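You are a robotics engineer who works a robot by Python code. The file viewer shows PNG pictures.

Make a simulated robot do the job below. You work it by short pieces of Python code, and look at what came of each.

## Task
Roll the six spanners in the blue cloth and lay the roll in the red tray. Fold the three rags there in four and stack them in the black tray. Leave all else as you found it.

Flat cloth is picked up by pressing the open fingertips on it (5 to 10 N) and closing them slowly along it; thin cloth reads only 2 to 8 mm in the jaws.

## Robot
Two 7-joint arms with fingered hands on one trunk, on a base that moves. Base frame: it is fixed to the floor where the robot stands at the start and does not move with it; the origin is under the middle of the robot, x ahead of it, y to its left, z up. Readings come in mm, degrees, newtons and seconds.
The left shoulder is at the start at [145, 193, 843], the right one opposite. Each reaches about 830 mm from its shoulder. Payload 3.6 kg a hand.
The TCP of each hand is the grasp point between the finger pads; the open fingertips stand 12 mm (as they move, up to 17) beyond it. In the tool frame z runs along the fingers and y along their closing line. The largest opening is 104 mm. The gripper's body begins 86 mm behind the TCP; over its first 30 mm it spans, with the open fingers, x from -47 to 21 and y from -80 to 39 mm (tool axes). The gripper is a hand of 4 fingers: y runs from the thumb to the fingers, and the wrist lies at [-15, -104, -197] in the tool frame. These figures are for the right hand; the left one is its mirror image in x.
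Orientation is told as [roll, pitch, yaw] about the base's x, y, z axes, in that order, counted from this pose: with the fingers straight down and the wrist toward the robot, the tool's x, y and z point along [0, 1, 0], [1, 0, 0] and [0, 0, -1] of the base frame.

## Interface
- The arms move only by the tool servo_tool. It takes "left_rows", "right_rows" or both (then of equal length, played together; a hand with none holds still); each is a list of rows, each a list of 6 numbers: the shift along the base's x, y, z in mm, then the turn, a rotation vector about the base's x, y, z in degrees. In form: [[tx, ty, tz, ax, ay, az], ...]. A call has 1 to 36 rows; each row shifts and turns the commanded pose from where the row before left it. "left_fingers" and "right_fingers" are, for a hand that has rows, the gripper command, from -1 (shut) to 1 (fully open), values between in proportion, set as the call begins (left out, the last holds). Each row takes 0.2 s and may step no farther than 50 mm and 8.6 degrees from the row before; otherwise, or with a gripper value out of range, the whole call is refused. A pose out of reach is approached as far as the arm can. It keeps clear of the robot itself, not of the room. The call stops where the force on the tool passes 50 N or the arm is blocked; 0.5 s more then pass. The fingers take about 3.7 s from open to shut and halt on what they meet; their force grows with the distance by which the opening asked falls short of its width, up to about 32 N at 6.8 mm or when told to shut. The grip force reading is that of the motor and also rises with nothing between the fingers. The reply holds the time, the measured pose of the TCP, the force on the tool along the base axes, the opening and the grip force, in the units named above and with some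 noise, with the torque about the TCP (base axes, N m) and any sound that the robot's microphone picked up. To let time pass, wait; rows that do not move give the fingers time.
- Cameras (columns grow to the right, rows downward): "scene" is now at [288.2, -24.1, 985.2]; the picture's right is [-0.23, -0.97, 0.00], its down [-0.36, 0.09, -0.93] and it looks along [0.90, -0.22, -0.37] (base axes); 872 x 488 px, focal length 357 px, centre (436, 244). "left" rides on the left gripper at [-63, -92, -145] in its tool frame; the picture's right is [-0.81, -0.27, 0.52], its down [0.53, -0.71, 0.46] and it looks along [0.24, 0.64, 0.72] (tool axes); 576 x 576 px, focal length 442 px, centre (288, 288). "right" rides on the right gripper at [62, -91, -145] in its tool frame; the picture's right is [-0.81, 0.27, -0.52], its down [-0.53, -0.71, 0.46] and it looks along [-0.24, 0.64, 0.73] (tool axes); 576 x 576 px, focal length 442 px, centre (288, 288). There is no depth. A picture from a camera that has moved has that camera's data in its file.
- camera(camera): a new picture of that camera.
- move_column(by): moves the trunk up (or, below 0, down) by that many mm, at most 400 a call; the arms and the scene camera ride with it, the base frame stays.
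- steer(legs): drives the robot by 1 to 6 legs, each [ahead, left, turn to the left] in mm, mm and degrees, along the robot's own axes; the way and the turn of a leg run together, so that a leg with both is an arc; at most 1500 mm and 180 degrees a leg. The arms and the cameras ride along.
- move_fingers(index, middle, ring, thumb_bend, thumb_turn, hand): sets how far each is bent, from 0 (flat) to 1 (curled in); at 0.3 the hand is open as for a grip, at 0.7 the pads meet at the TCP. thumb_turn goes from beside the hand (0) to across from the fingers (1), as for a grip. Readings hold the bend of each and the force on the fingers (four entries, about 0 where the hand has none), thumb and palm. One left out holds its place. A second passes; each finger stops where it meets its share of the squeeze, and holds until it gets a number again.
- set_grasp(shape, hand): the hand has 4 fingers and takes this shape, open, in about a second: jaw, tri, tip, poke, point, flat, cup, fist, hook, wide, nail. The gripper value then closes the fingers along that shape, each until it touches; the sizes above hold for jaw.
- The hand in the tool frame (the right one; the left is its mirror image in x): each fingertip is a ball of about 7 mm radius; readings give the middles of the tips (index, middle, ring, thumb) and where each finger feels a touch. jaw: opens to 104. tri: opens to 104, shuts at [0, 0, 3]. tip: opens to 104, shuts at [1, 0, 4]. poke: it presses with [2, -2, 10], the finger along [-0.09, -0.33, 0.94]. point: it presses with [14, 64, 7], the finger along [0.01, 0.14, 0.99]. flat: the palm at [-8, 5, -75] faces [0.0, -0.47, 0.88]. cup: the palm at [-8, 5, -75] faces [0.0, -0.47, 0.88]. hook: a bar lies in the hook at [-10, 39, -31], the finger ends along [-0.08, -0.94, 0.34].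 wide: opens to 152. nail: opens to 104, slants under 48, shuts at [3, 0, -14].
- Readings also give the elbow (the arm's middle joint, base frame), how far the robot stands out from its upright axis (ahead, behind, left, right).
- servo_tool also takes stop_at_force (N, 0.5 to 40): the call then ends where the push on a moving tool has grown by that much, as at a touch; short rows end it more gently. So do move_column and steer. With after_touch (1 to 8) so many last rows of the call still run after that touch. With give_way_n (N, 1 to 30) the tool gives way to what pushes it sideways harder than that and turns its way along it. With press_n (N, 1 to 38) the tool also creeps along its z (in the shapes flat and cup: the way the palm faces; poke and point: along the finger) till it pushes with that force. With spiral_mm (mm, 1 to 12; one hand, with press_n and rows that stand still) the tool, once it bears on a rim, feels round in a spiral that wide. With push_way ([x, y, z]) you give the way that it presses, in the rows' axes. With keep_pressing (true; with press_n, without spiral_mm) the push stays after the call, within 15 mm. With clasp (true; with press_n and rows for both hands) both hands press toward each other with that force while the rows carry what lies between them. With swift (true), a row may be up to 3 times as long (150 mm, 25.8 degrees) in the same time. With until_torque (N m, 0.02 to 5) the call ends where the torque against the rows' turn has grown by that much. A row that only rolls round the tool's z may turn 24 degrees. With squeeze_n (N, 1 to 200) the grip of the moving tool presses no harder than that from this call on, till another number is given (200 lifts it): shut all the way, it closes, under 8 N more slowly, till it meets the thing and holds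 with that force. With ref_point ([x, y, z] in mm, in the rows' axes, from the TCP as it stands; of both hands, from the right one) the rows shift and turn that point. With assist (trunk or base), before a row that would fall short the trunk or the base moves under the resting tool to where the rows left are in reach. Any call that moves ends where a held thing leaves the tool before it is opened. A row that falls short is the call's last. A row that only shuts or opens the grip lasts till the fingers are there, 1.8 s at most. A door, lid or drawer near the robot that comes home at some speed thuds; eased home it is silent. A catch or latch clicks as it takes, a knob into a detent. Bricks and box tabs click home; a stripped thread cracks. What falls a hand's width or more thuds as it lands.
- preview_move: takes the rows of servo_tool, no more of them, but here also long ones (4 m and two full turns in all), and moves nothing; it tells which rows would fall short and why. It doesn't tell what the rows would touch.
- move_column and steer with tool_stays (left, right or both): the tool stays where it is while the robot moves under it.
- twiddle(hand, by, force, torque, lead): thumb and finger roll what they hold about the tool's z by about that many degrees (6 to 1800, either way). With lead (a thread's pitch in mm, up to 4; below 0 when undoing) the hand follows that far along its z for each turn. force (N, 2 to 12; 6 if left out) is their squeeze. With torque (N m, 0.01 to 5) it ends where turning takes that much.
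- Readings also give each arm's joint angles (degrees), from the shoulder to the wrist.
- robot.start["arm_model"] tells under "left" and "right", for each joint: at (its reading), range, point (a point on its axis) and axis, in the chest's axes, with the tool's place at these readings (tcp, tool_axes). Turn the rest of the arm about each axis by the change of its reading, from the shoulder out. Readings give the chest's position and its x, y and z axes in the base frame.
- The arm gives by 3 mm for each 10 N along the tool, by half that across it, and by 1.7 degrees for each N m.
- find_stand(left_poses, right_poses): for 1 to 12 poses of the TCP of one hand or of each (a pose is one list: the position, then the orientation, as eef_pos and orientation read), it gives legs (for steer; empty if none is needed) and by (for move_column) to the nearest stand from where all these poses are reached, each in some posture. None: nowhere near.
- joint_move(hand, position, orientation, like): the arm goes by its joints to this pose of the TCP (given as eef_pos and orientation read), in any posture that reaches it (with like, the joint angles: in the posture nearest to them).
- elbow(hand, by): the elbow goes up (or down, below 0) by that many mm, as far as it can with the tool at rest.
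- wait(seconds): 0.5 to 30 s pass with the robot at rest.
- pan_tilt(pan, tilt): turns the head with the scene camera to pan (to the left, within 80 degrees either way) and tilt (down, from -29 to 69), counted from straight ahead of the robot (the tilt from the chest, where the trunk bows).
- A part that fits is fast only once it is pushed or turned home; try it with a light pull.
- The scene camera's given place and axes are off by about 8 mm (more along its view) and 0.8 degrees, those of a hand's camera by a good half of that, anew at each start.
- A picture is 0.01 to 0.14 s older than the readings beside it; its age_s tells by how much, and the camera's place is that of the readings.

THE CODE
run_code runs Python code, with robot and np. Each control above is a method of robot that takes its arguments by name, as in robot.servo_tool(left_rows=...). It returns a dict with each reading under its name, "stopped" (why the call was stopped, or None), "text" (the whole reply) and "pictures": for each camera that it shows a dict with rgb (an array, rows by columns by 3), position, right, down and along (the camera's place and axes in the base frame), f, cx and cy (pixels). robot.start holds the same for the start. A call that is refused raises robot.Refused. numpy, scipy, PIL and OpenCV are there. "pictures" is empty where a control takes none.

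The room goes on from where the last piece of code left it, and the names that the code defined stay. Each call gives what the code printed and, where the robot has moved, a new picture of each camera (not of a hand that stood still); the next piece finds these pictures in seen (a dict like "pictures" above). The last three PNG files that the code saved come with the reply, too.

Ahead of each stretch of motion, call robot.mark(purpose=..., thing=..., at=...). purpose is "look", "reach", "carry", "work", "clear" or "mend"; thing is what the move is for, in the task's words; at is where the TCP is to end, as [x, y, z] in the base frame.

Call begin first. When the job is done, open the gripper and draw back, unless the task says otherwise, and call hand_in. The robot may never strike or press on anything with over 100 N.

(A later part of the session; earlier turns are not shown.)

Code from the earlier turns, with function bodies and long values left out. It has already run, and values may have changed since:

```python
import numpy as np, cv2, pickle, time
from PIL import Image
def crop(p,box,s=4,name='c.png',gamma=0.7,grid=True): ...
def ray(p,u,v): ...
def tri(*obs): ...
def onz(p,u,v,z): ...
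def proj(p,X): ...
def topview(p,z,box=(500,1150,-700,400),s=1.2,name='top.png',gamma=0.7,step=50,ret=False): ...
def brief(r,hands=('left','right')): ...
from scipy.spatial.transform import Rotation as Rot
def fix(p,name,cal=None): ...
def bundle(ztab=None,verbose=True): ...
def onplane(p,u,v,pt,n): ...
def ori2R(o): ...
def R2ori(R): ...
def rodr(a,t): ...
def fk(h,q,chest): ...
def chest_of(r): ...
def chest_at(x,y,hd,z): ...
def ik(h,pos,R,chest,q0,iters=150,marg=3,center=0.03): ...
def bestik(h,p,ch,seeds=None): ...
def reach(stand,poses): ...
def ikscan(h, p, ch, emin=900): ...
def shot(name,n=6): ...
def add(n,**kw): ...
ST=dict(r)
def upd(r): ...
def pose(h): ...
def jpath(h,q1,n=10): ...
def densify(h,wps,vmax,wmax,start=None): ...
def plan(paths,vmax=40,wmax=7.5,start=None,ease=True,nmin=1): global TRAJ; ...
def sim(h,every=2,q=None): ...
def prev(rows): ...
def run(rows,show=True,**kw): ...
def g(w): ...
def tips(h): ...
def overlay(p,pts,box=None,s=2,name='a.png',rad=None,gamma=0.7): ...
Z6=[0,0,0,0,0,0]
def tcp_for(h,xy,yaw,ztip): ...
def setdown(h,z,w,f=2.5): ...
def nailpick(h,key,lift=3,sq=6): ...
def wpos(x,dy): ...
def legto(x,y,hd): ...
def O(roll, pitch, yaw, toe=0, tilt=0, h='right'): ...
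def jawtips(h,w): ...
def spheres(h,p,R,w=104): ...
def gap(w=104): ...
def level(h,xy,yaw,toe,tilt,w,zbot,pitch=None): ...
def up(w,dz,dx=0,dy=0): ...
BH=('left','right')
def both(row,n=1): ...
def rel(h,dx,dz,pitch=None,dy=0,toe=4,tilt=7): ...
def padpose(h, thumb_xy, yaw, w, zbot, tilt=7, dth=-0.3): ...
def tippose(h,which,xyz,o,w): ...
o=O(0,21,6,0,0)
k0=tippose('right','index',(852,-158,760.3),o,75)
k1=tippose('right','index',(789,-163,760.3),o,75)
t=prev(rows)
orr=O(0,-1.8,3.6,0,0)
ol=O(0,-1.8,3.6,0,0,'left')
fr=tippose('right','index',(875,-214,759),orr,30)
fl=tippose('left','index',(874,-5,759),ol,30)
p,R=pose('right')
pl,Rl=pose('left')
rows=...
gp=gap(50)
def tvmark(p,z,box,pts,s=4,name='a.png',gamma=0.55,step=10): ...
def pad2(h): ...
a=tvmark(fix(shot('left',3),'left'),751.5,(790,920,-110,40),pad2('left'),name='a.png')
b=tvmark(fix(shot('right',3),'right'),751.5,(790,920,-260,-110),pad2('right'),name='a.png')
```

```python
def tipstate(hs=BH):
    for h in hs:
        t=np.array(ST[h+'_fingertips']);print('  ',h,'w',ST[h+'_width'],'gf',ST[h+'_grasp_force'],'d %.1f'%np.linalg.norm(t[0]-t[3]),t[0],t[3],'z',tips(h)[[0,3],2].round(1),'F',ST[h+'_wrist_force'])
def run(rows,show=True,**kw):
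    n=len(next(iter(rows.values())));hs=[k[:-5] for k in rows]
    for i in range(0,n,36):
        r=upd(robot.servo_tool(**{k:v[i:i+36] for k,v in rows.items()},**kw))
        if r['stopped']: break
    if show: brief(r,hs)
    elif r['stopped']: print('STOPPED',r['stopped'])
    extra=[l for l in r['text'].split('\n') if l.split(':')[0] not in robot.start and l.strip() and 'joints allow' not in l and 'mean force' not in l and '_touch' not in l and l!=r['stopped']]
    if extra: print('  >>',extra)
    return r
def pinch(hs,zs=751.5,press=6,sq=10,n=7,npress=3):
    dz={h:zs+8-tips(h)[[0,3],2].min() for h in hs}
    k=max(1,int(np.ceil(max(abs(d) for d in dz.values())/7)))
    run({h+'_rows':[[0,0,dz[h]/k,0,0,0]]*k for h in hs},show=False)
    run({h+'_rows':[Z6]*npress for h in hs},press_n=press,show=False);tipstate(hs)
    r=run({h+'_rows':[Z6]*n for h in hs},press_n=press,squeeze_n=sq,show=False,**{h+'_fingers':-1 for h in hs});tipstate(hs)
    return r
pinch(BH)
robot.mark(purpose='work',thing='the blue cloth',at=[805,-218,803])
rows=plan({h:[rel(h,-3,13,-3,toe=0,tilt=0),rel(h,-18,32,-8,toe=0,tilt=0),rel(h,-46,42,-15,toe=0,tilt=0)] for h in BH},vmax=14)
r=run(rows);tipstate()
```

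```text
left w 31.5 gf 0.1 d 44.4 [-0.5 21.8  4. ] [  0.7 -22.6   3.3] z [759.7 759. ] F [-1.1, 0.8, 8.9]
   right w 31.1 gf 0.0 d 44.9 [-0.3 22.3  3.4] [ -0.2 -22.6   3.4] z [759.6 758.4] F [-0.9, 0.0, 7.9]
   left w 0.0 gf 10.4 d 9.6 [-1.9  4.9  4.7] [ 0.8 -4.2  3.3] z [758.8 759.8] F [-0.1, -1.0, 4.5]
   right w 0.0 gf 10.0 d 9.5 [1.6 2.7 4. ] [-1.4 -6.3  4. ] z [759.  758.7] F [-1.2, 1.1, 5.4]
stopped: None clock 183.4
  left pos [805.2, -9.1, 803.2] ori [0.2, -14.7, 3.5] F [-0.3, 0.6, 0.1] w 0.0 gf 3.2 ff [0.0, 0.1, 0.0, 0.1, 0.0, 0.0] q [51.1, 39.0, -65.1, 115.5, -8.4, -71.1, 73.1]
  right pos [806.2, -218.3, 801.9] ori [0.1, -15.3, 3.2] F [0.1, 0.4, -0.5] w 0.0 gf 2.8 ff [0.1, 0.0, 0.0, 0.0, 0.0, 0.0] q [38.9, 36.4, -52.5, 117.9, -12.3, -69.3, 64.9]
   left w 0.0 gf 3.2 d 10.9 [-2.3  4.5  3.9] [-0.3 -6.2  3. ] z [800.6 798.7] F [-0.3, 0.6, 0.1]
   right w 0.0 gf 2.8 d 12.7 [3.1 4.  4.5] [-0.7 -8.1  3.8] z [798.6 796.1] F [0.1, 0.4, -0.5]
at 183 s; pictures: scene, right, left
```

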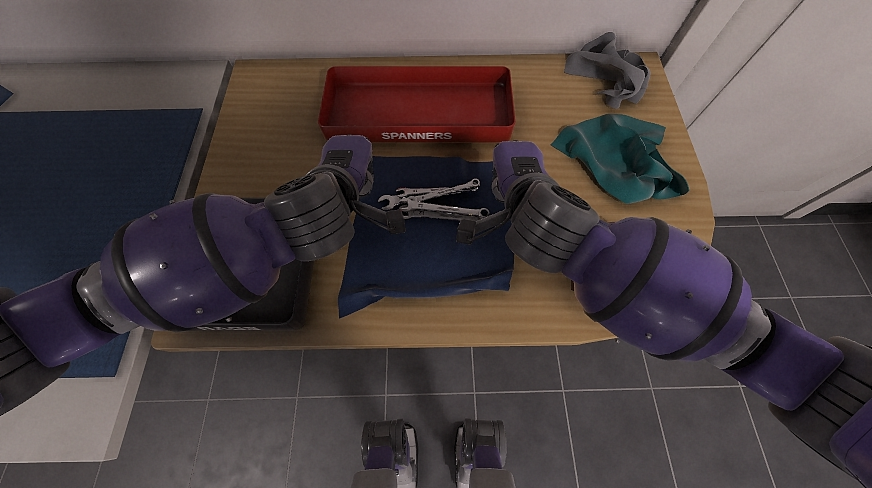

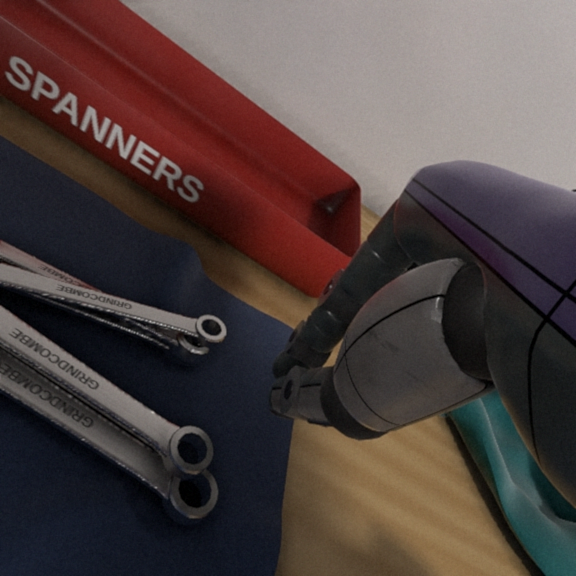

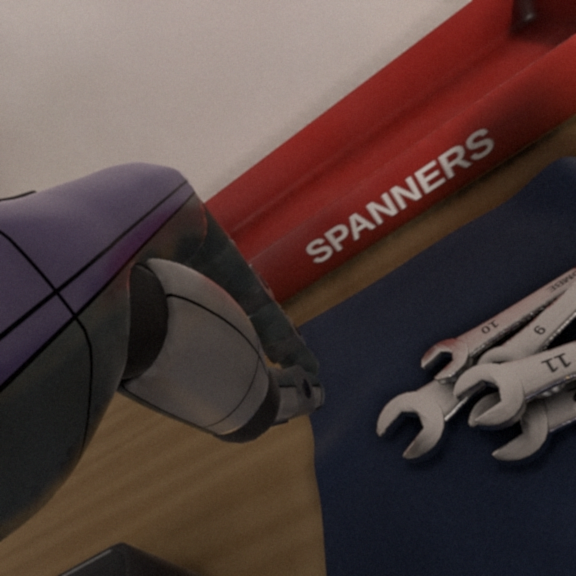

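```python
tvmark(fix(shot('scene',3),'scene'),756,(560,940,-280,40),[],s=3,name='b.png');
a=tvmark(fix(shot('left',3),'left'),756,(740,940,-120,40),[],name='a.png')
b=tvmark(fix(shot('right',3),'right'),756,(740,940,-270,-110),[],name='a.png')
Image.fromarray(np.hstack([a,b])).save('a.png')
print(ST['left_moment'],ST['right_moment'])
```

```text
[-0.04, 0.01, -0.05] [-0.04, -0.02, -0.04]
at 187 s; pictures: b.png, a.png
```

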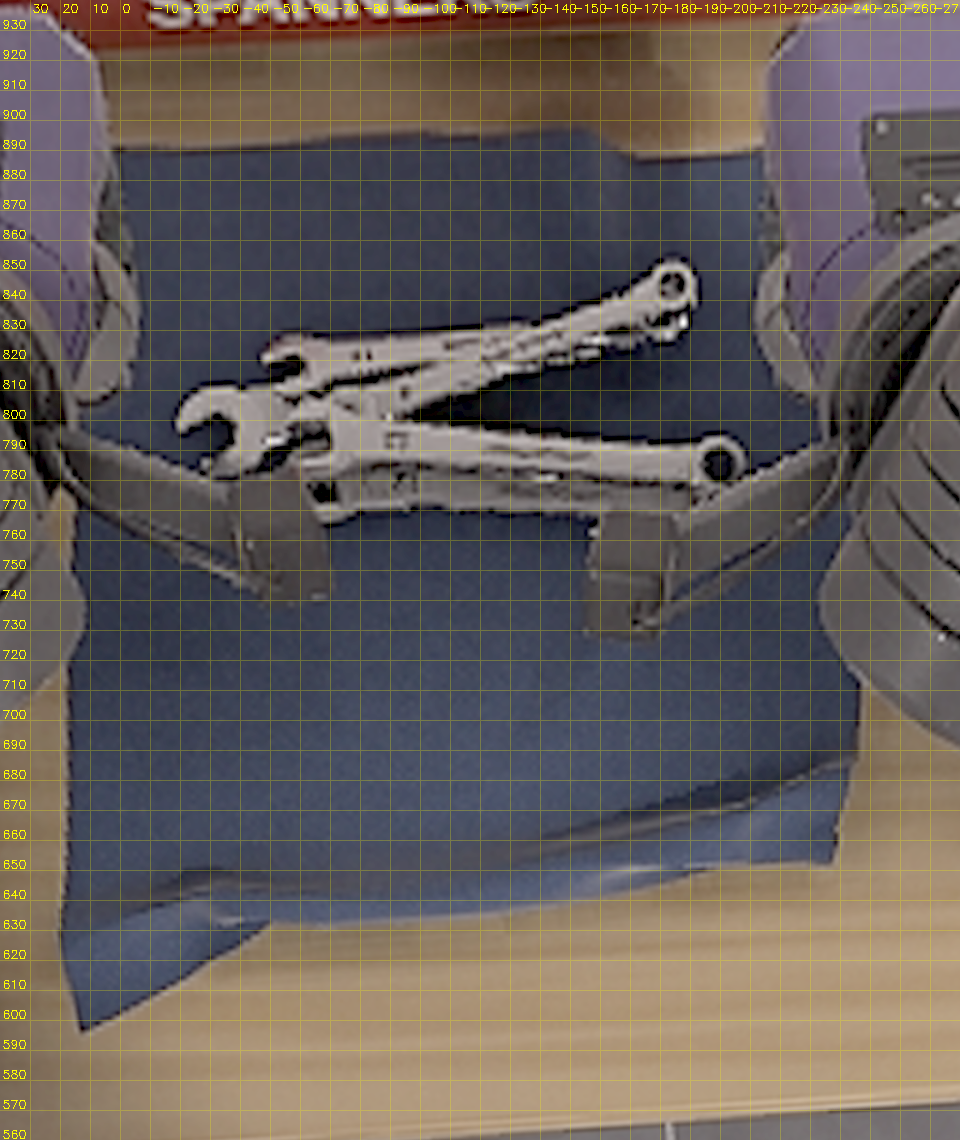

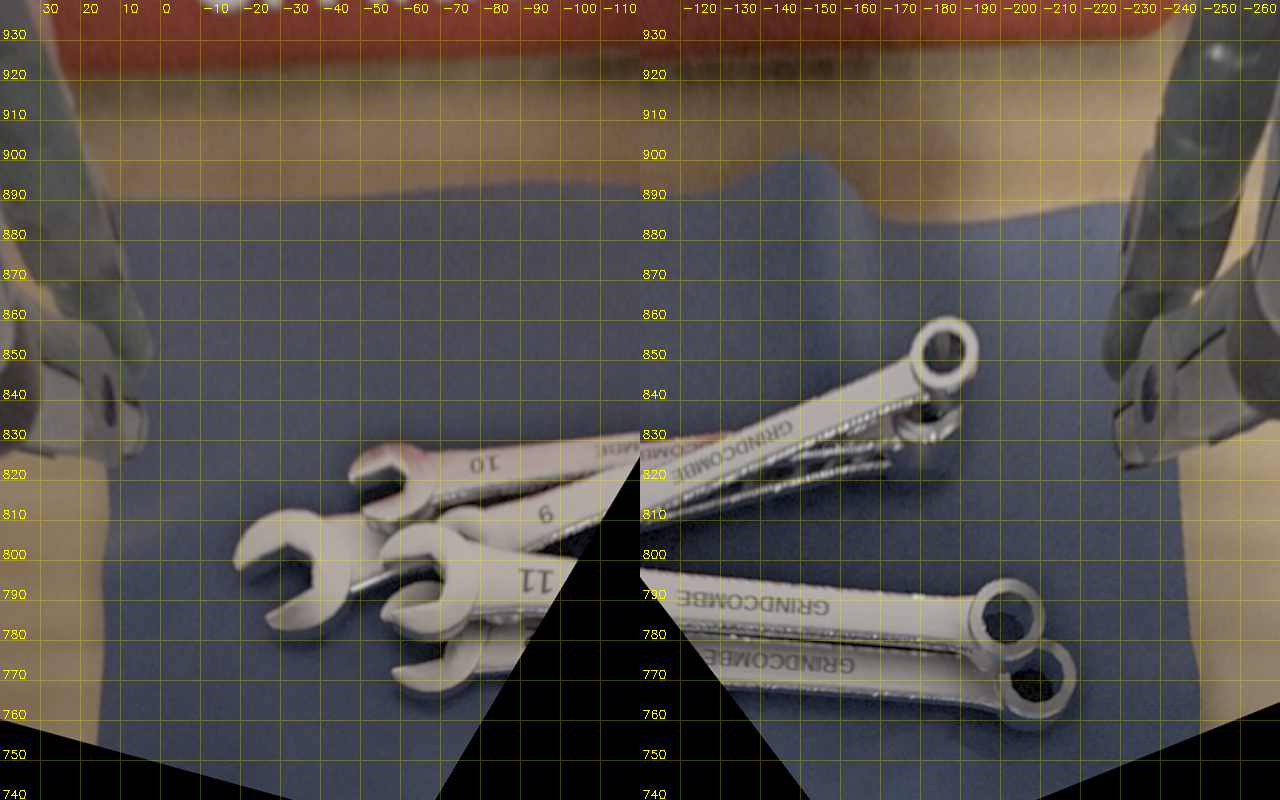

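```python
oR=O(0,21,3.6,18,0);oL=O(0,21,3.6,18,0,'left')
r0=tippose('right','index',(858,-160,760.3),oR,75);r1=tippose('right','index',(778,-165,760.3),oR,75)
l0=tippose('left','index',(846,-57,760.3),oL,75);l1=tippose('left','index',(776,-61,760.3),oL,75)
robot.mark(purpose='mend',thing='the spanners on the cloth',at=r1[:3])
rows=plan({'right':[up(r0,30,0,-8),r0],'left':[up(l0,30,0,8),l0]},vmax=22,wmax=6)
t=prev(rows);gp=gap(75)
if 'every row' in t and gp>8:
    r=run(rows,left_fingers=g(75),right_fingers=g(75),show=False);tipstate();print(tips('left')[0].round(1),tips('right')[0].round(1))
    rows=plan({'right':[up(r1,760.2-tips('right')[0,2]+pose('right')[0][2]-r1[2])],'left':[up(l1,760.2-tips('left')[0,2]+pose('left')[0][2]-l1[2])]},vmax=11)
    r=run(rows);print(tips('left')[0].round(1),tips('right')[0].round(1))
```

```text
preview: 9 rows: every row is in reach
left fingertips at the last pose, as now bent (base frame): [[810.0, -50.0, 773.0], [825.0, -35.0, 828.0], [829.0, -19.0, 835.0], [801.0, -43.0, 779.0]]
right fingertips at the last pose, as now bent (base frame): [[821.0, -174.0, 775.0], [837.0, -185.0, 824.0], [843.0, -201.0, 831.0], [812.0, -181.0, 780.0]]
min gap between hands 26 mm at row 9, end 26
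   left w 77.7 gf 0.0 d 89.6 [-0.1 43.8  4. ] [  0.6 -45.8   3.2] z [760.  791.5] F [-0.9, 0.0, 0.6]
   right w 74.3 gf 0.1 d 92.4 [-0.9 45.3  4.1] [ -0.2 -47.1   3. ] z [760.3 793.4] F [-0.6, 0.2, 0.3]
[845.2 -56.7 760. ] [ 858.2 -160.6  760.3]
stopped: None clock 192.0
  right pos [740.6, -181.0, 779.4] ori [6.8, 19.6, 22.9] F [-0.1, 0.2, 0.9] w 73.1 gf 0.0 ff [0.8, 0.0, 0.1, 0.0, 0.1, 0.1] q [53.4, 33.4, -55.2, 109.1, 36.7, -80.1, 40.8]
  left pos [736.6, -49.6, 778.7] ori [-6.9, 19.6, -15.7] F [-0.5, 0.1, 0.6] w 77.7 gf 0.1 ff [0.6, 0.1, 0.0, 0.0, 0.0, 0.1] q [62.8, 36.5, -67.1, 107.7, 41.2, -74.3, 47.3]
[776.2 -61.6 759.8] [ 778.8 -165.3  760.3]
at 192 s; pictures: scene, right, left
```

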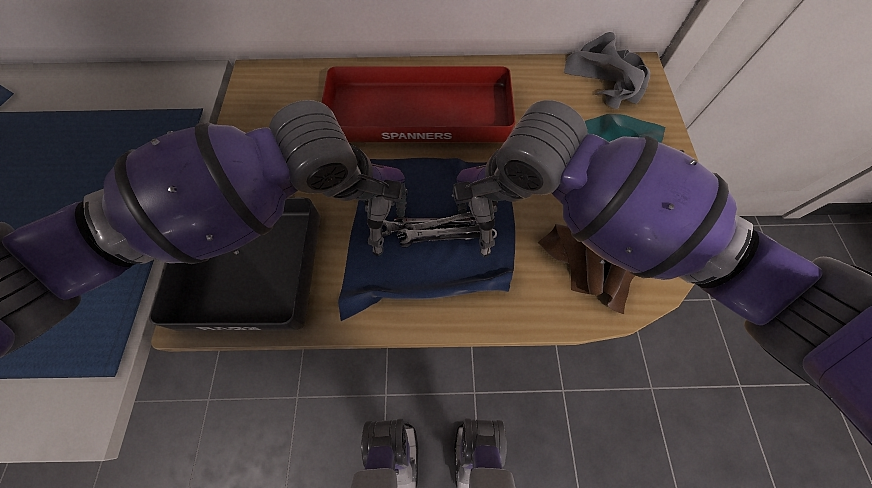

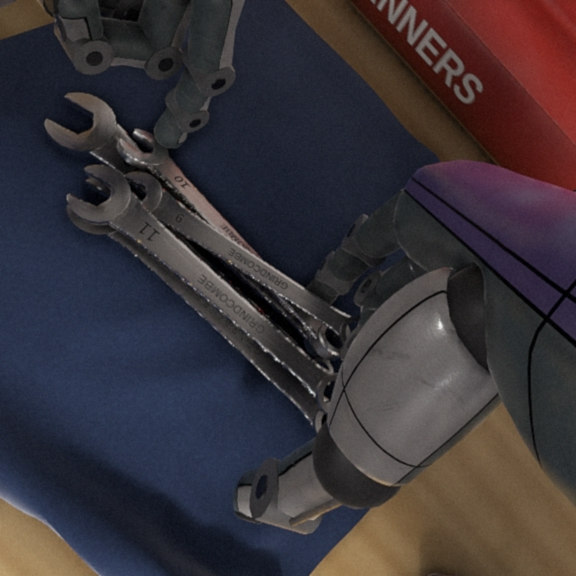

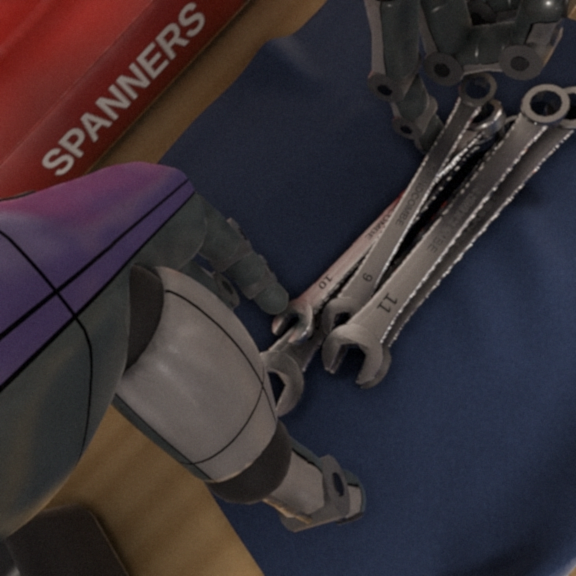

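```python
oR=O(0,0,3.6,0,0);
def yawpose(yaw,pitch=-1.0): return list((Rot.from_euler('z',yaw,degrees=True)*Rot.from_euler('y',pitch,degrees=True)).as_euler('xyz',degrees=True))
fr=tippose('right','thumb',(880,-229,759),yawpose(88),48);fl=tippose('left','thumb',(879,12,759),yawpose(-85),48)
robot.mark(purpose='reach',thing='the far corners of the blue cloth',at=fr[:3])
pr,Rr=pose('right');pl,Rl=pose('left')
rows=plan({'right':[list(pr+[14,0,20])+list(R2ori(Rr)),[830,-200,805]+yawpose(58,6),up(fr,14)],'left':[list(pl+[14,0,20])+list(R2ori(Rl)),[830,-20,805]+yawpose(-54,6),up(fl,14)]},vmax=30,wmax=7.5)
t=prev(rows);gp=gap(70);sim('right',20);sim('left',20)
if 'every row' in t and gp>8:
    r=run(rows,left_fingers=g(48),right_fingers=g(48));tipstate()
    a=tvmark(fix(shot('left',3),'left'),751.5,(740,930,-120,50),pad2('left'),name='a.png')
    b=tvmark(fix(shot('right',3),'right'),751.5,(740,930,-270,-110),pad2('right'),name='a.png')
    Image.fromarray(np.hstack([a,b])).save('a.png')
```

```text
preview: 11 rows: every row is in reach
left fingertips at the last pose, as now bent (base frame): [[886.0, -63.0, 773.0], [891.0, -14.0, 823.0], [907.0, -9.0, 831.0], [878.0, 26.0, 773.0]]
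right fingertips at the last pose, as now bent (base frame): [[883.0, -153.0, 773.0], [890.0, -203.0, 824.0], [906.0, -207.0, 833.0], [880.0, -244.0, 773.0]]
min gap between hands 27 mm at row 0, end 73
11 tcp [ 881. -198.  777.] e0 [ 72.  27. -58.  63.  88. -63. -67.] wr [ 892. -306.  972.] el [ 640. -435. 1031.]
11 tcp [882. -19. 777.] e0 [ 77.  24. -64.  54.  95. -64. -75.] wr [887.  90. 972.] el [ 620.  173. 1046.]
stopped: None clock 195.1
  right pos [881.2, -197.8, 776.8] ori [0.2, -1.0, 87.8] F [-0.1, 0.1, -0.2] w 47.5 gf 0.2 ff [0.1, 0.0, 0.0, 0.0, 0.0, 0.1] q [70.7, 26.3, -54.1, 63.1, 85.5, -65.1, -67.2]
  left pos [881.6, -19.6, 776.9] ori [-0.3, -0.9, -84.8] F [-0.6, 0.5, 0.0] w 48.1 gf 0.0 ff [0.1, 0.1, 0.0, 0.0, 0.0, 0.1] q [77.5, 23.5, -63.4, 54.2, 94.6, -64.3, -74.7]
   left w 48.1 gf 0.0 d 63.4 [-0.6 30.7  3.1] [ -0.1 -32.7   3.4] z [774.3 773. ] F [-0.6, 0.5, 0.0]
   right w 47.5 gf 0.2 d 62.2 [-0.2 30.6  4.3] [  0.3 -31.6   2.7] z [773.  773.5] F [-0.1, 0.1, -0.2]
at 195 s; pictures: scene, right, left, a.png
```

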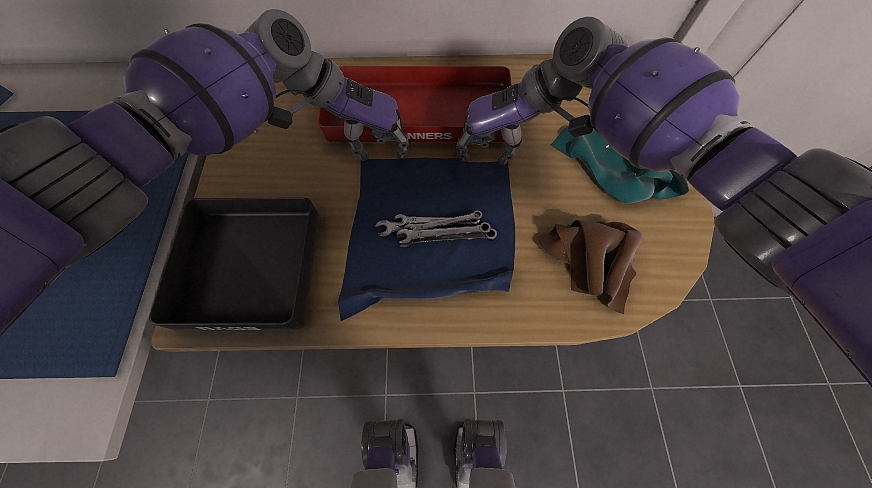

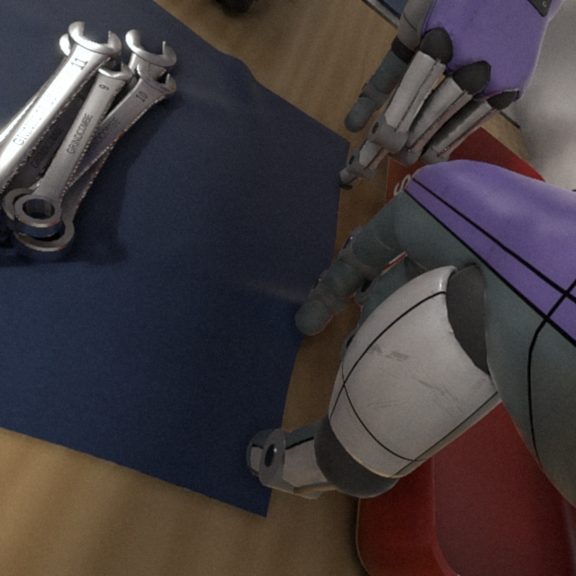

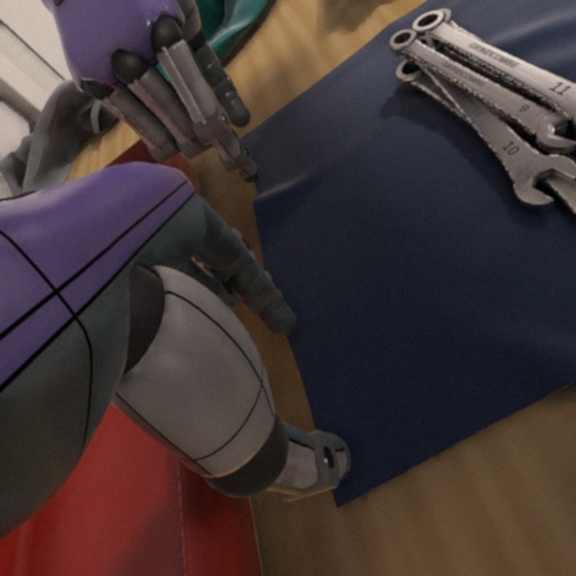

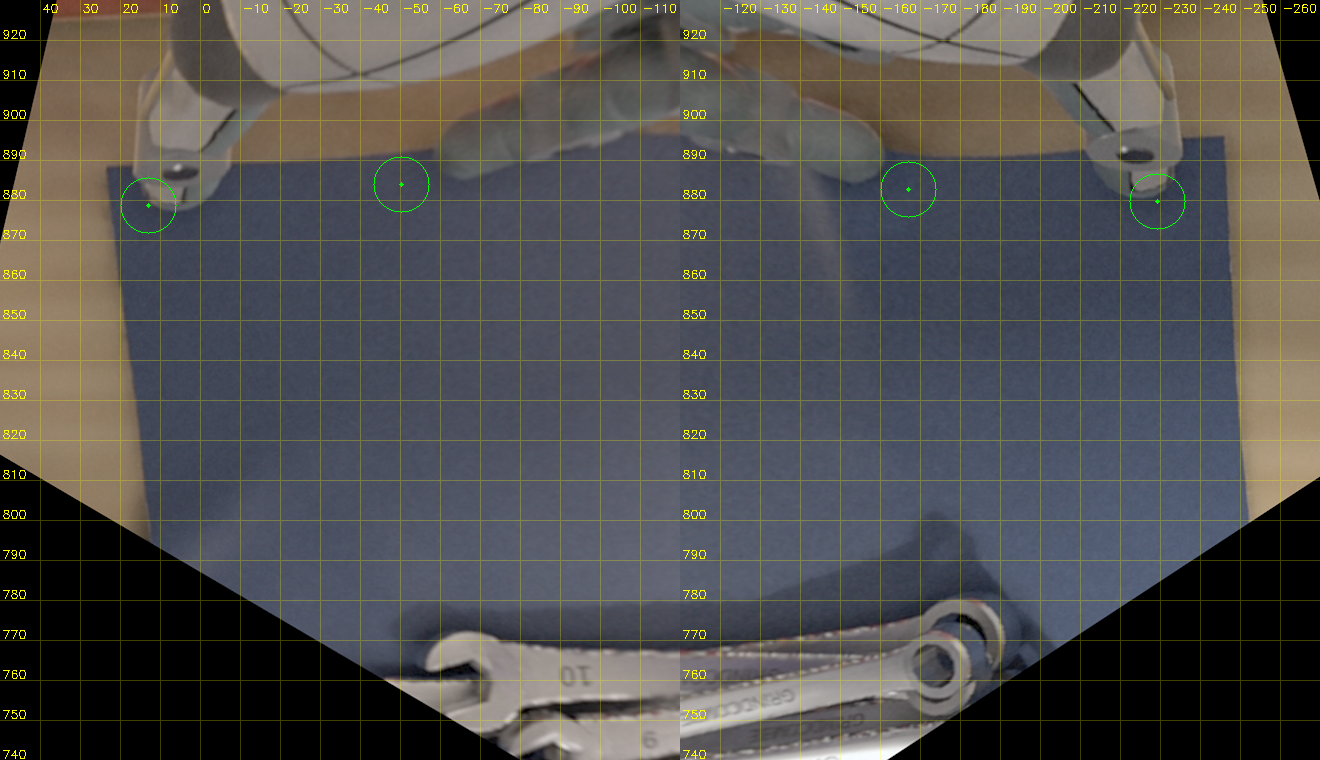

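```python
def split(h,F0,M0):
    F=np.array(ST[h+'_wrist_force'])-F0;M=np.array(ST[h+'_moment'])-M0;p,R=pose(h)
    y=(R.T@M)[0]/((R.T@F)[2]+1e-6)*1000
    print('  ',h,'F',F.round(1),'M',M.round(2),'load centre tool y %.0f'%y)
B0={h:(np.array(ST[h+'_wrist_force']),np.array(ST[h+'_moment'])) for h in BH}
robot.mark(purpose='reach',thing='the far corners of the blue cloth',at=[876,-190,762])
r=run({'left_rows':[[-3,0,-7,0,0,0]]*2,'right_rows':[[-2.5,-2.5,-6.7,0,0,0]]*2},show=False)
r=run(both(Z6,3),press_n=9,show=False);tipstate()
for h in BH: split(h,*B0[h])
r=run({'left_rows':[[0,-2,0,0,0,0]]*7,'right_rows':[[0,2,0,0,0,0]]*7},press_n=8,squeeze_n=25,left_fingers=g(12),right_fingers=g(12),show=False);tipstate()
for h in BH: split(h,*B0[h])
```

```text
left w 48.1 gf 0.1 d 63.4 [-0.6 30.7  3.1] [ -0.1 -32.7   3.4] z [759.8 758.9] F [-1.5, 0.1, 8.6]
   right w 47.9 gf 0.1 d 62.2 [-0.2 30.6  4.3] [  0.3 -31.6   2.7] z [757.7 758.7] F [-0.7, -0.2, 10.3]
   left F [-0.9 -0.4  8.6] M [0.31 0.01 0.01] load centre tool y -36
   right F [-0.6 -0.3 10.5] M [-0.36  0.02 -0.02] load centre tool y -34
   left w 8.2 gf 3.0 d 14.4 [-2.   4.6  3.5] [-1.  -9.6  1.6] z [758.2 759.9] F [-1.1, 1.2, 9.0]
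   right w 6.9 gf 3.9 d 14.7 [1.8 1.9 2.5] [  0.8 -12.7   1.4] z [758.7 759.6] F [-0.8, -2.2, 10.0]
   left F [-0.5  0.7  9. ] M [ 0.04  0.06 -0.02] load centre tool y -5
   right F [-0.7 -2.3 10.2] M [-0.18  0.03  0.01] load centre tool y -18
at 199 s; pictures: scene, right, left
```

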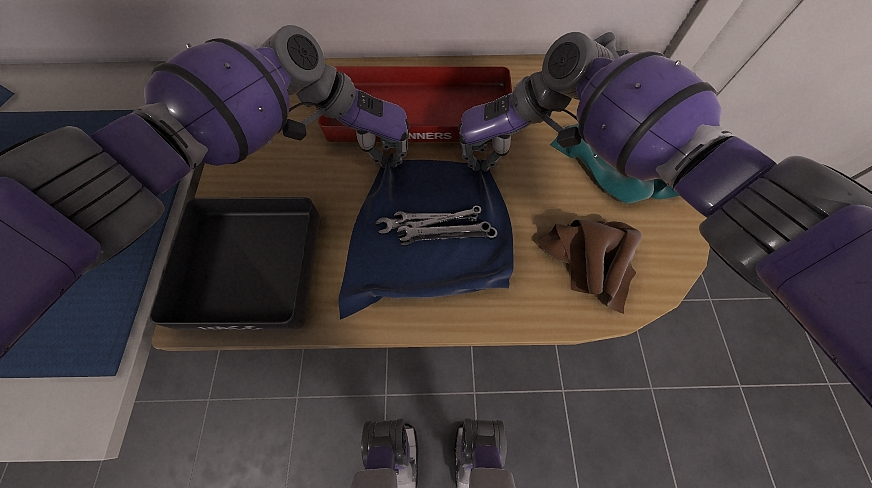

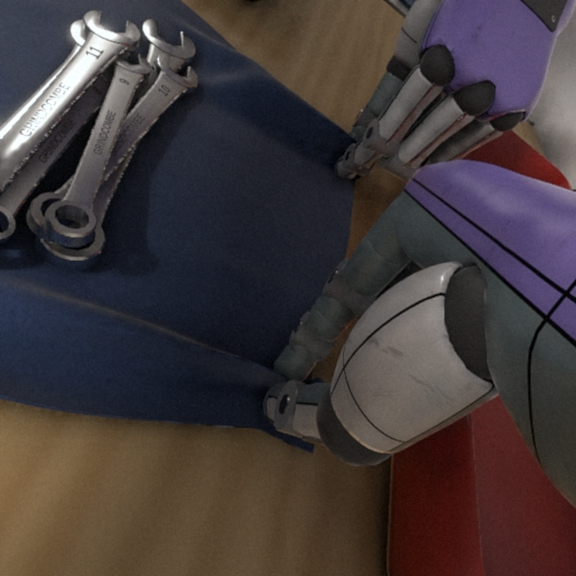

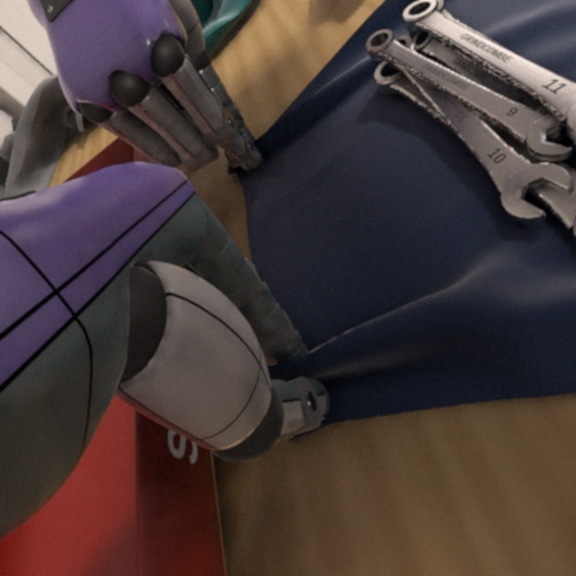

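```python
robot.mark(purpose='work',thing='the blue cloth',at=[712,-194,778])
r=run(both(Z6,2),squeeze_n=12,left_fingers=-1,right_fingers=-1,show=False);tipstate()
def roty(h,a):
    return list(R2ori(Rot.from_rotvec(np.radians(a)*np.array([-0.063,0.998,0])).as_matrix()@pose(h)[1]))
def relp(h,dx,dz,a=0,dy=0):
    p=pose(h)[0];return [p[0]+dx,p[1]+dy+0.063*dx,p[2]+dz]+roty(h,a)
rows=plan({h:[relp(h,-4,14,-2),relp(h,-30,52,-8),relp(h,-80,70,-15)] for h in BH},vmax=18)
t=prev(rows)
r=run(rows);tipstate()
```

```text
left w 6.1 gf 12.1 d 14.4 [-2.   4.6  3.5] [-1.  -9.6  1.6] z [758.5 760.2] F [-2.1, 2.0, 9.9]
   right w 3.1 gf 12.2 d 13.4 [2.2 1.8 3.1] [  0.7 -11.4   1.7] z [758.6 759.8] F [-1.5, -2.0, 10.7]
preview: 7 rows: every row is in reach
left fingertips at the last pose, as now bent (base frame): [[795.0, -44.0, 824.0], [789.0, -36.0, 885.0], [803.0, -32.0, 896.0], [795.0, -29.0, 825.0]]
right fingertips at the last pose, as now bent (base frame): [[795.0, -192.0, 823.0], [790.0, -198.0, 884.0], [803.0, -201.0, 895.0], [797.0, -206.0, 823.0]]
stopped: None clock 202.4
  left pos [796.1, -38.4, 827.3] ori [14.8, -1.1, -85.0] F [-0.1, 0.2, -0.1] w 5.7 gf 12.1 ff [0.0, 0.0, 0.2, 0.0, 0.1, 0.0] q [68.5, 44.7, -65.6, 104.1, 72.4, -49.4, -46.3]
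  right pos [796.1, -193.9, 826.5] ori [-15.0, -2.5, 88.1] F [0.2, 0.1, -0.5] w 2.7 gf 12.1 ff [0.0, 0.0, 0.1, 0.1, 0.0, 0.1] q [56.7, 44.8, -52.6, 108.1, 66.4, -53.0, -44.4]
   left w 5.7 gf 12.1 d 14.2 [-2.   4.6  3.5] [ 0.2 -9.4  2.4] z [823.5 824.9] F [-0.1, 0.2, -0.1]
   right w 2.7 gf 12.1 d 15.0 [1.5 2.6 3.1] [ -0.5 -12.3   3.3] z [823.2 822.9] F [0.2, 0.1, -0.5]
at 202 s; pictures: scene, right, left
```

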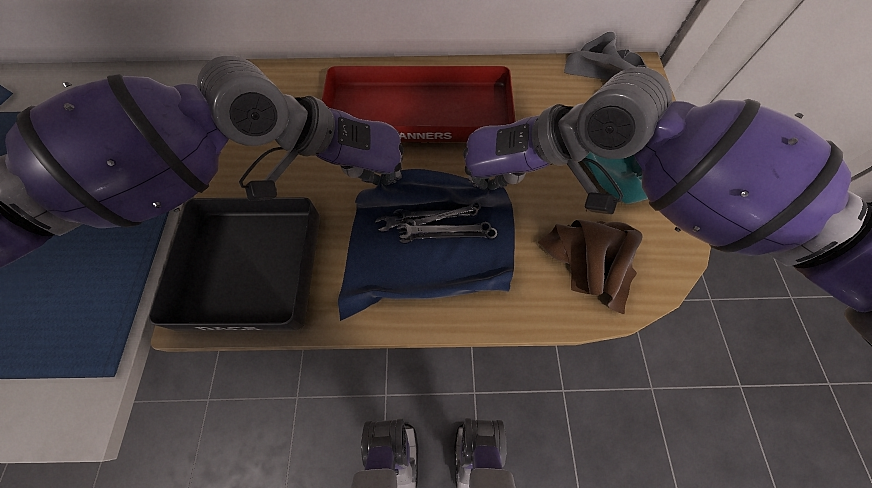

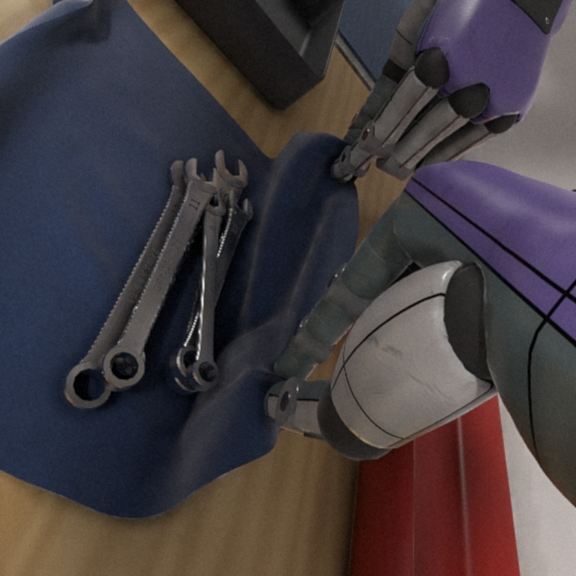

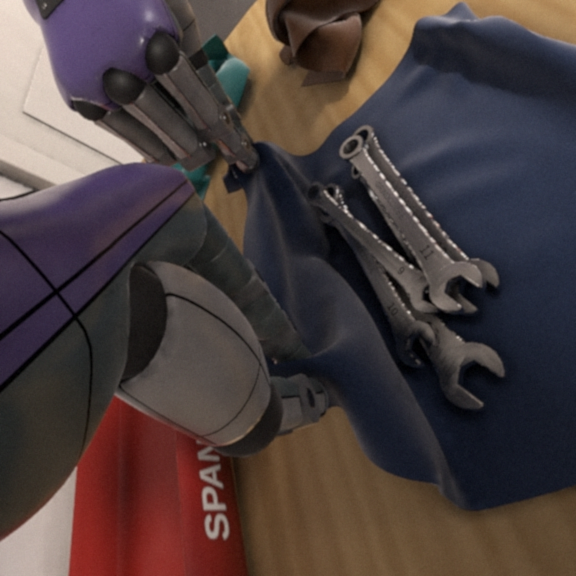

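```python
rows=plan({h:[relp(h,-45,-8,-8,dy=s*3),relp(h,-80,-36,-14,dy=s*4),relp(h,-92,-56,-15,dy=s*4)] for h,s in (('left',1),('right',-1))},vmax=18)
t=prev(rows);sim('right',20)
if 'every row' in t:
    r=run(rows);tipstate()
tvmark(fix(shot('scene',3),'scene'),765,(580,860,-280,40),[],s=3.5,name='b.png',gamma=0.5);
```

```text
preview: 7 rows: every row is in reach
left fingertips at the last pose, as now bent (base frame): [[704.0, -45.0, 767.0], [682.0, -39.0, 825.0], [693.0, -34.0, 840.0], [705.0, -31.0, 769.0]]
right fingertips at the last pose, as now bent (base frame): [[704.0, -200.0, 767.0], [683.0, -209.0, 825.0], [693.0, -212.0, 839.0], [706.0, -215.0, 767.0]]
7 tcp [ 704. -204.  770.] e0 [ 30.  52. -52. 122.  30. -33. -35.] wr [ 616. -318.  941.] el [ 464. -556. 1003.]
stopped: None clock 204.7
  left pos [704.2, -40.6, 771.2] ori [30.1, -1.4, -85.5] F [0.1, 0.1, 0.0] w 5.7 gf 12.6 ff [0.1, 0.0, 0.0, 0.0, 0.0, 0.0] q [44.1, 52.4, -64.9, 120.5, 30.6, -33.4, -31.2]
  right pos [704.0, -203.0, 770.1] ori [-29.7, -3.8, 89.3] F [1.0, 0.5, -0.5] w 2.7 gf 11.8 ff [0.0, 0.1, 0.0, 0.0, 0.0, 0.0] q [30.8, 51.7, -51.8, 122.1, 31.5, -33.2, -35.8]
   left w 5.7 gf 12.6 d 14.2 [-2.   4.6  3.5] [ 0.2 -9.4  2.4] z [767.3 769. ] F [0.1, 0.1, 0.0]
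   right w 2.7 gf 11.8 d 15.0 [1.5 2.6 3.1] [ -0.5 -12.3   3.3] z [766.8 766.7] F [1.0, 0.5, -0.5]
at 205 s; pictures: scene, right, left, b.png
```

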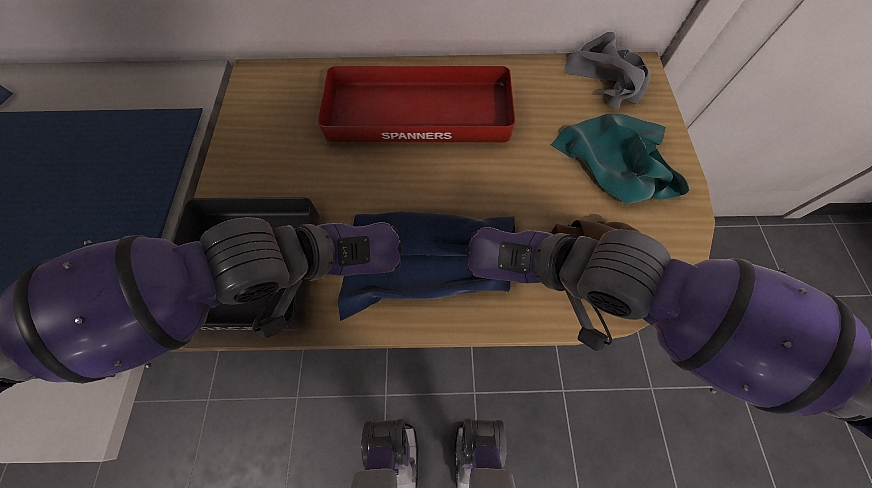

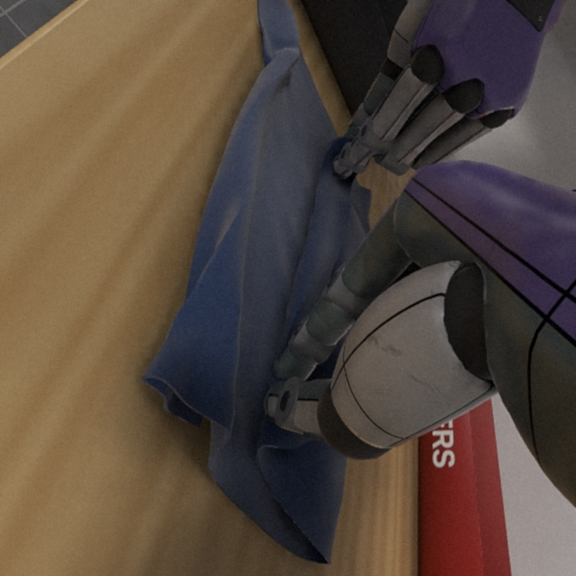

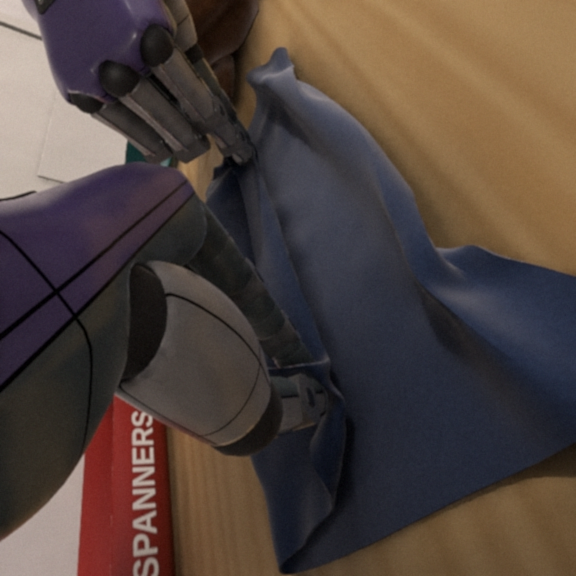

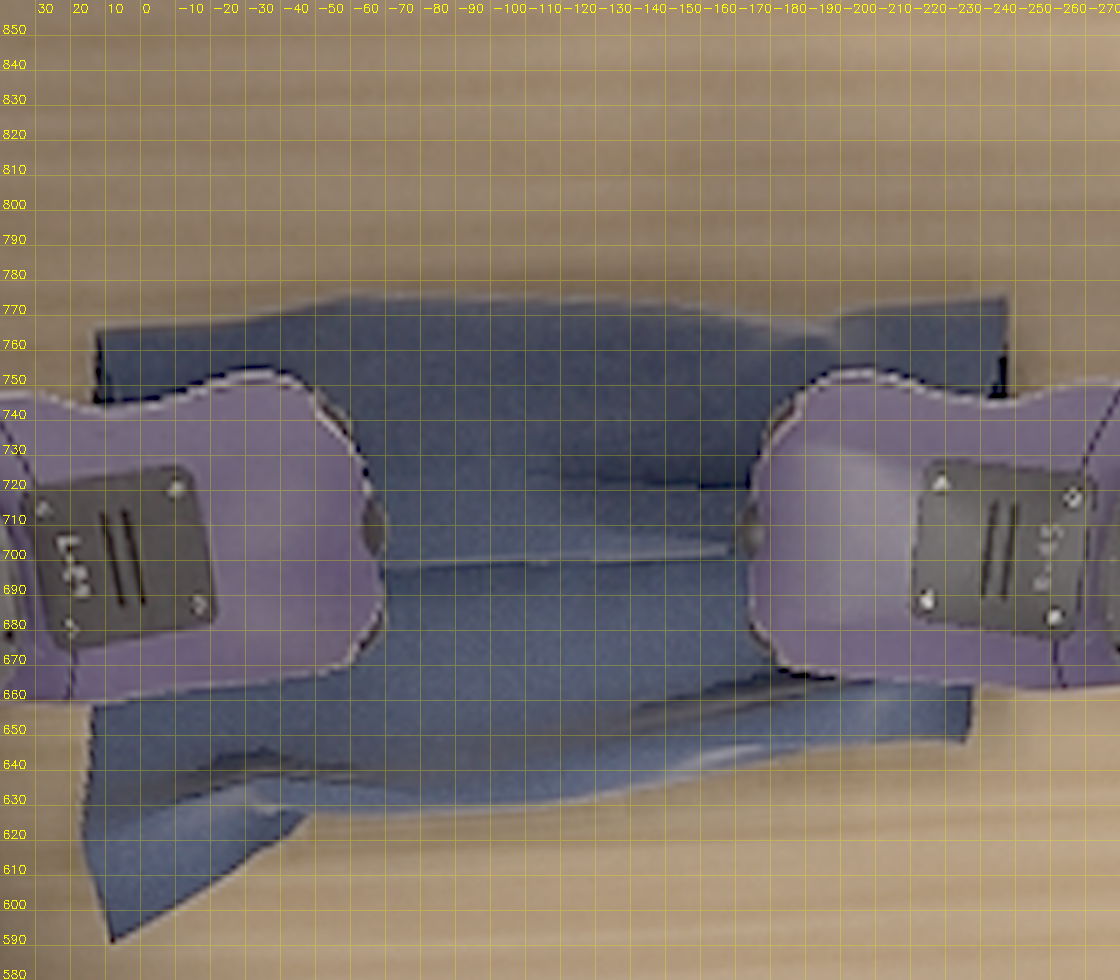

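```python
robot.mark(purpose='clear',thing='the blue cloth',at=[680,-260,830])
r=run({'left_rows':[[-0.5,2,0.5,0,0,0]]*5,'right_rows':[[-0.5,-2,0.5,0,0,0]]*5},left_fingers=g(34),right_fingers=g(34),show=False)
rows=plan({'left':[relp('left',-8,25,0,dy=6),[675,25,835]+O(0,0,3.6,25,4,'left')],'right':[relp('right',-8,25,0,dy=-6),[690,-265,838]+O(0,0,3.6,25,4)]},vmax=35,wmax=8)
t=prev(rows)
if 'every row' in t: r=run(rows,left_fingers=g(44),right_fingers=g(44))
S7=shot('scene',4);tvmark(fix(S7,'scene'),762,(560,830,-280,40),[],s=4,name='b.png',gamma=0.5);
```

```text
preview: 11 rows: every row is in reach
left fingertips at the last pose, as now bent (base frame): [[697.0, 16.0, 832.0], [674.0, 37.0, 882.0], [677.0, 55.0, 888.0], [652.0, 34.0, 832.0]]
right fingertips at the last pose, as now bent (base frame): [[712.0, -253.0, 835.0], [691.0, -277.0, 885.0], [696.0, -294.0, 892.0], [668.0, -277.0, 835.0]]
stopped: None clock 209.5
  left pos [674.6, 25.3, 835.4] ori [-3.6, -1.6, -21.0] F [-0.2, 0.3, 0.2] w 43.5 gf 0.0 ff [0.0, 0.1, 0.0, 0.0, 0.1, 0.1] q [23.1, 55.1, -33.5, 137.3, 24.6, -61.3, 35.4]
  right pos [689.6, -264.7, 838.5] ori [3.5, -1.6, 28.3] F [-0.3, 0.2, -0.2] w 40.7 gf 0.2 ff [0.1, 0.0, 0.0, 0.1, 0.0, 0.0] q [14.4, 47.7, -21.8, 138.4, 26.4, -65.5, 25.4]
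at 209 s; pictures: scene, right, left, b.png
```

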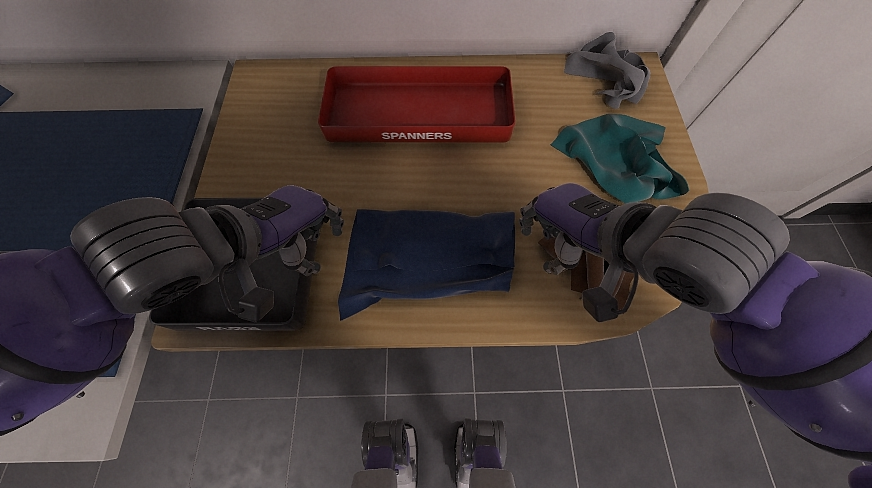

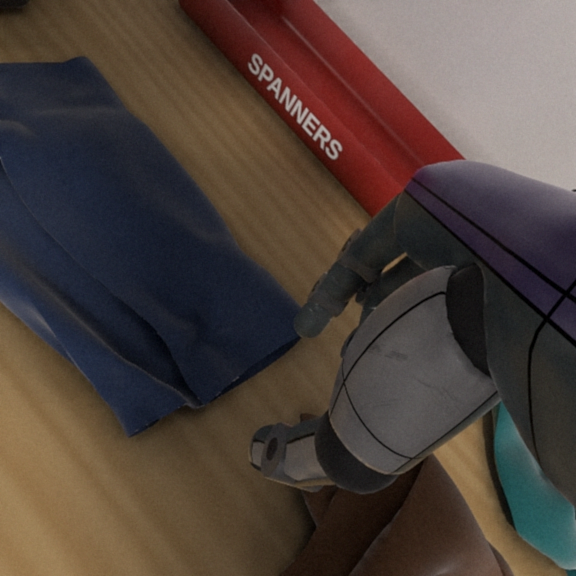

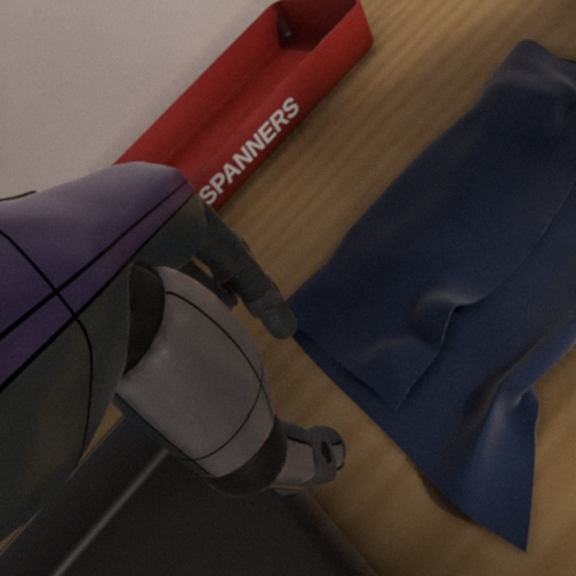

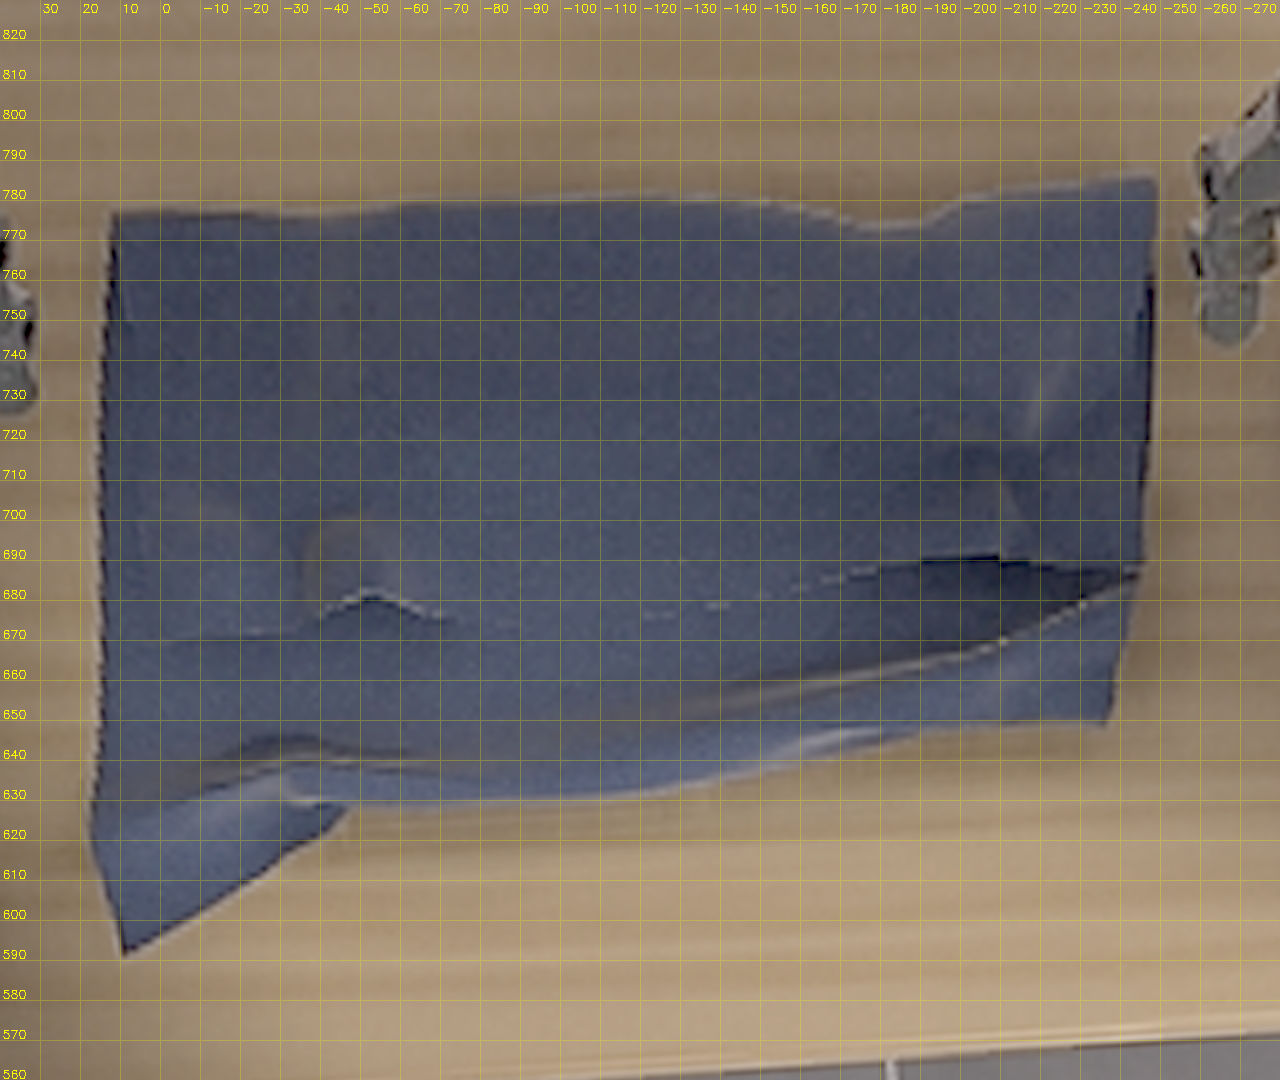

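```python
R7=shot('right',8);L7=shot('left',8)
def crop2(p,box,s,name,gamma=0.5,gain=1.0):
    q=dict(p);q['rgb']=np.clip(p['rgb'].astype(np.float32)*gain,0,255);crop(q,box,s,name,gamma)
crop2(R7,(0,220,300,460),4,'a.png',0.7,2.0);crop2(L7,(330,230,576,570),4,'b.png',0.7,2.0)
Sf,Rf,Lf=fix(S7,'scene'),fix(R7,'right'),fix(L7,'left')
print('left corner',tri((Sf,341,320),(Lf,526,551)),'right ridge end',tri((Sf,509,291),(Rf,129,437)),'flap right',tri((Sf,514,268.5),(Rf,200,407)))
```

```text
left corner (array([594.1,  11.7, 747.3]), [0.1, 0.1]) right ridge end (array([ 651.2, -239.4,  752.4]), [0.7, 0.7]) flap right (array([ 689.1, -248.2,  752. ]), [0.1, 0.1])
at 209 s; pictures: a.png, b.png
```

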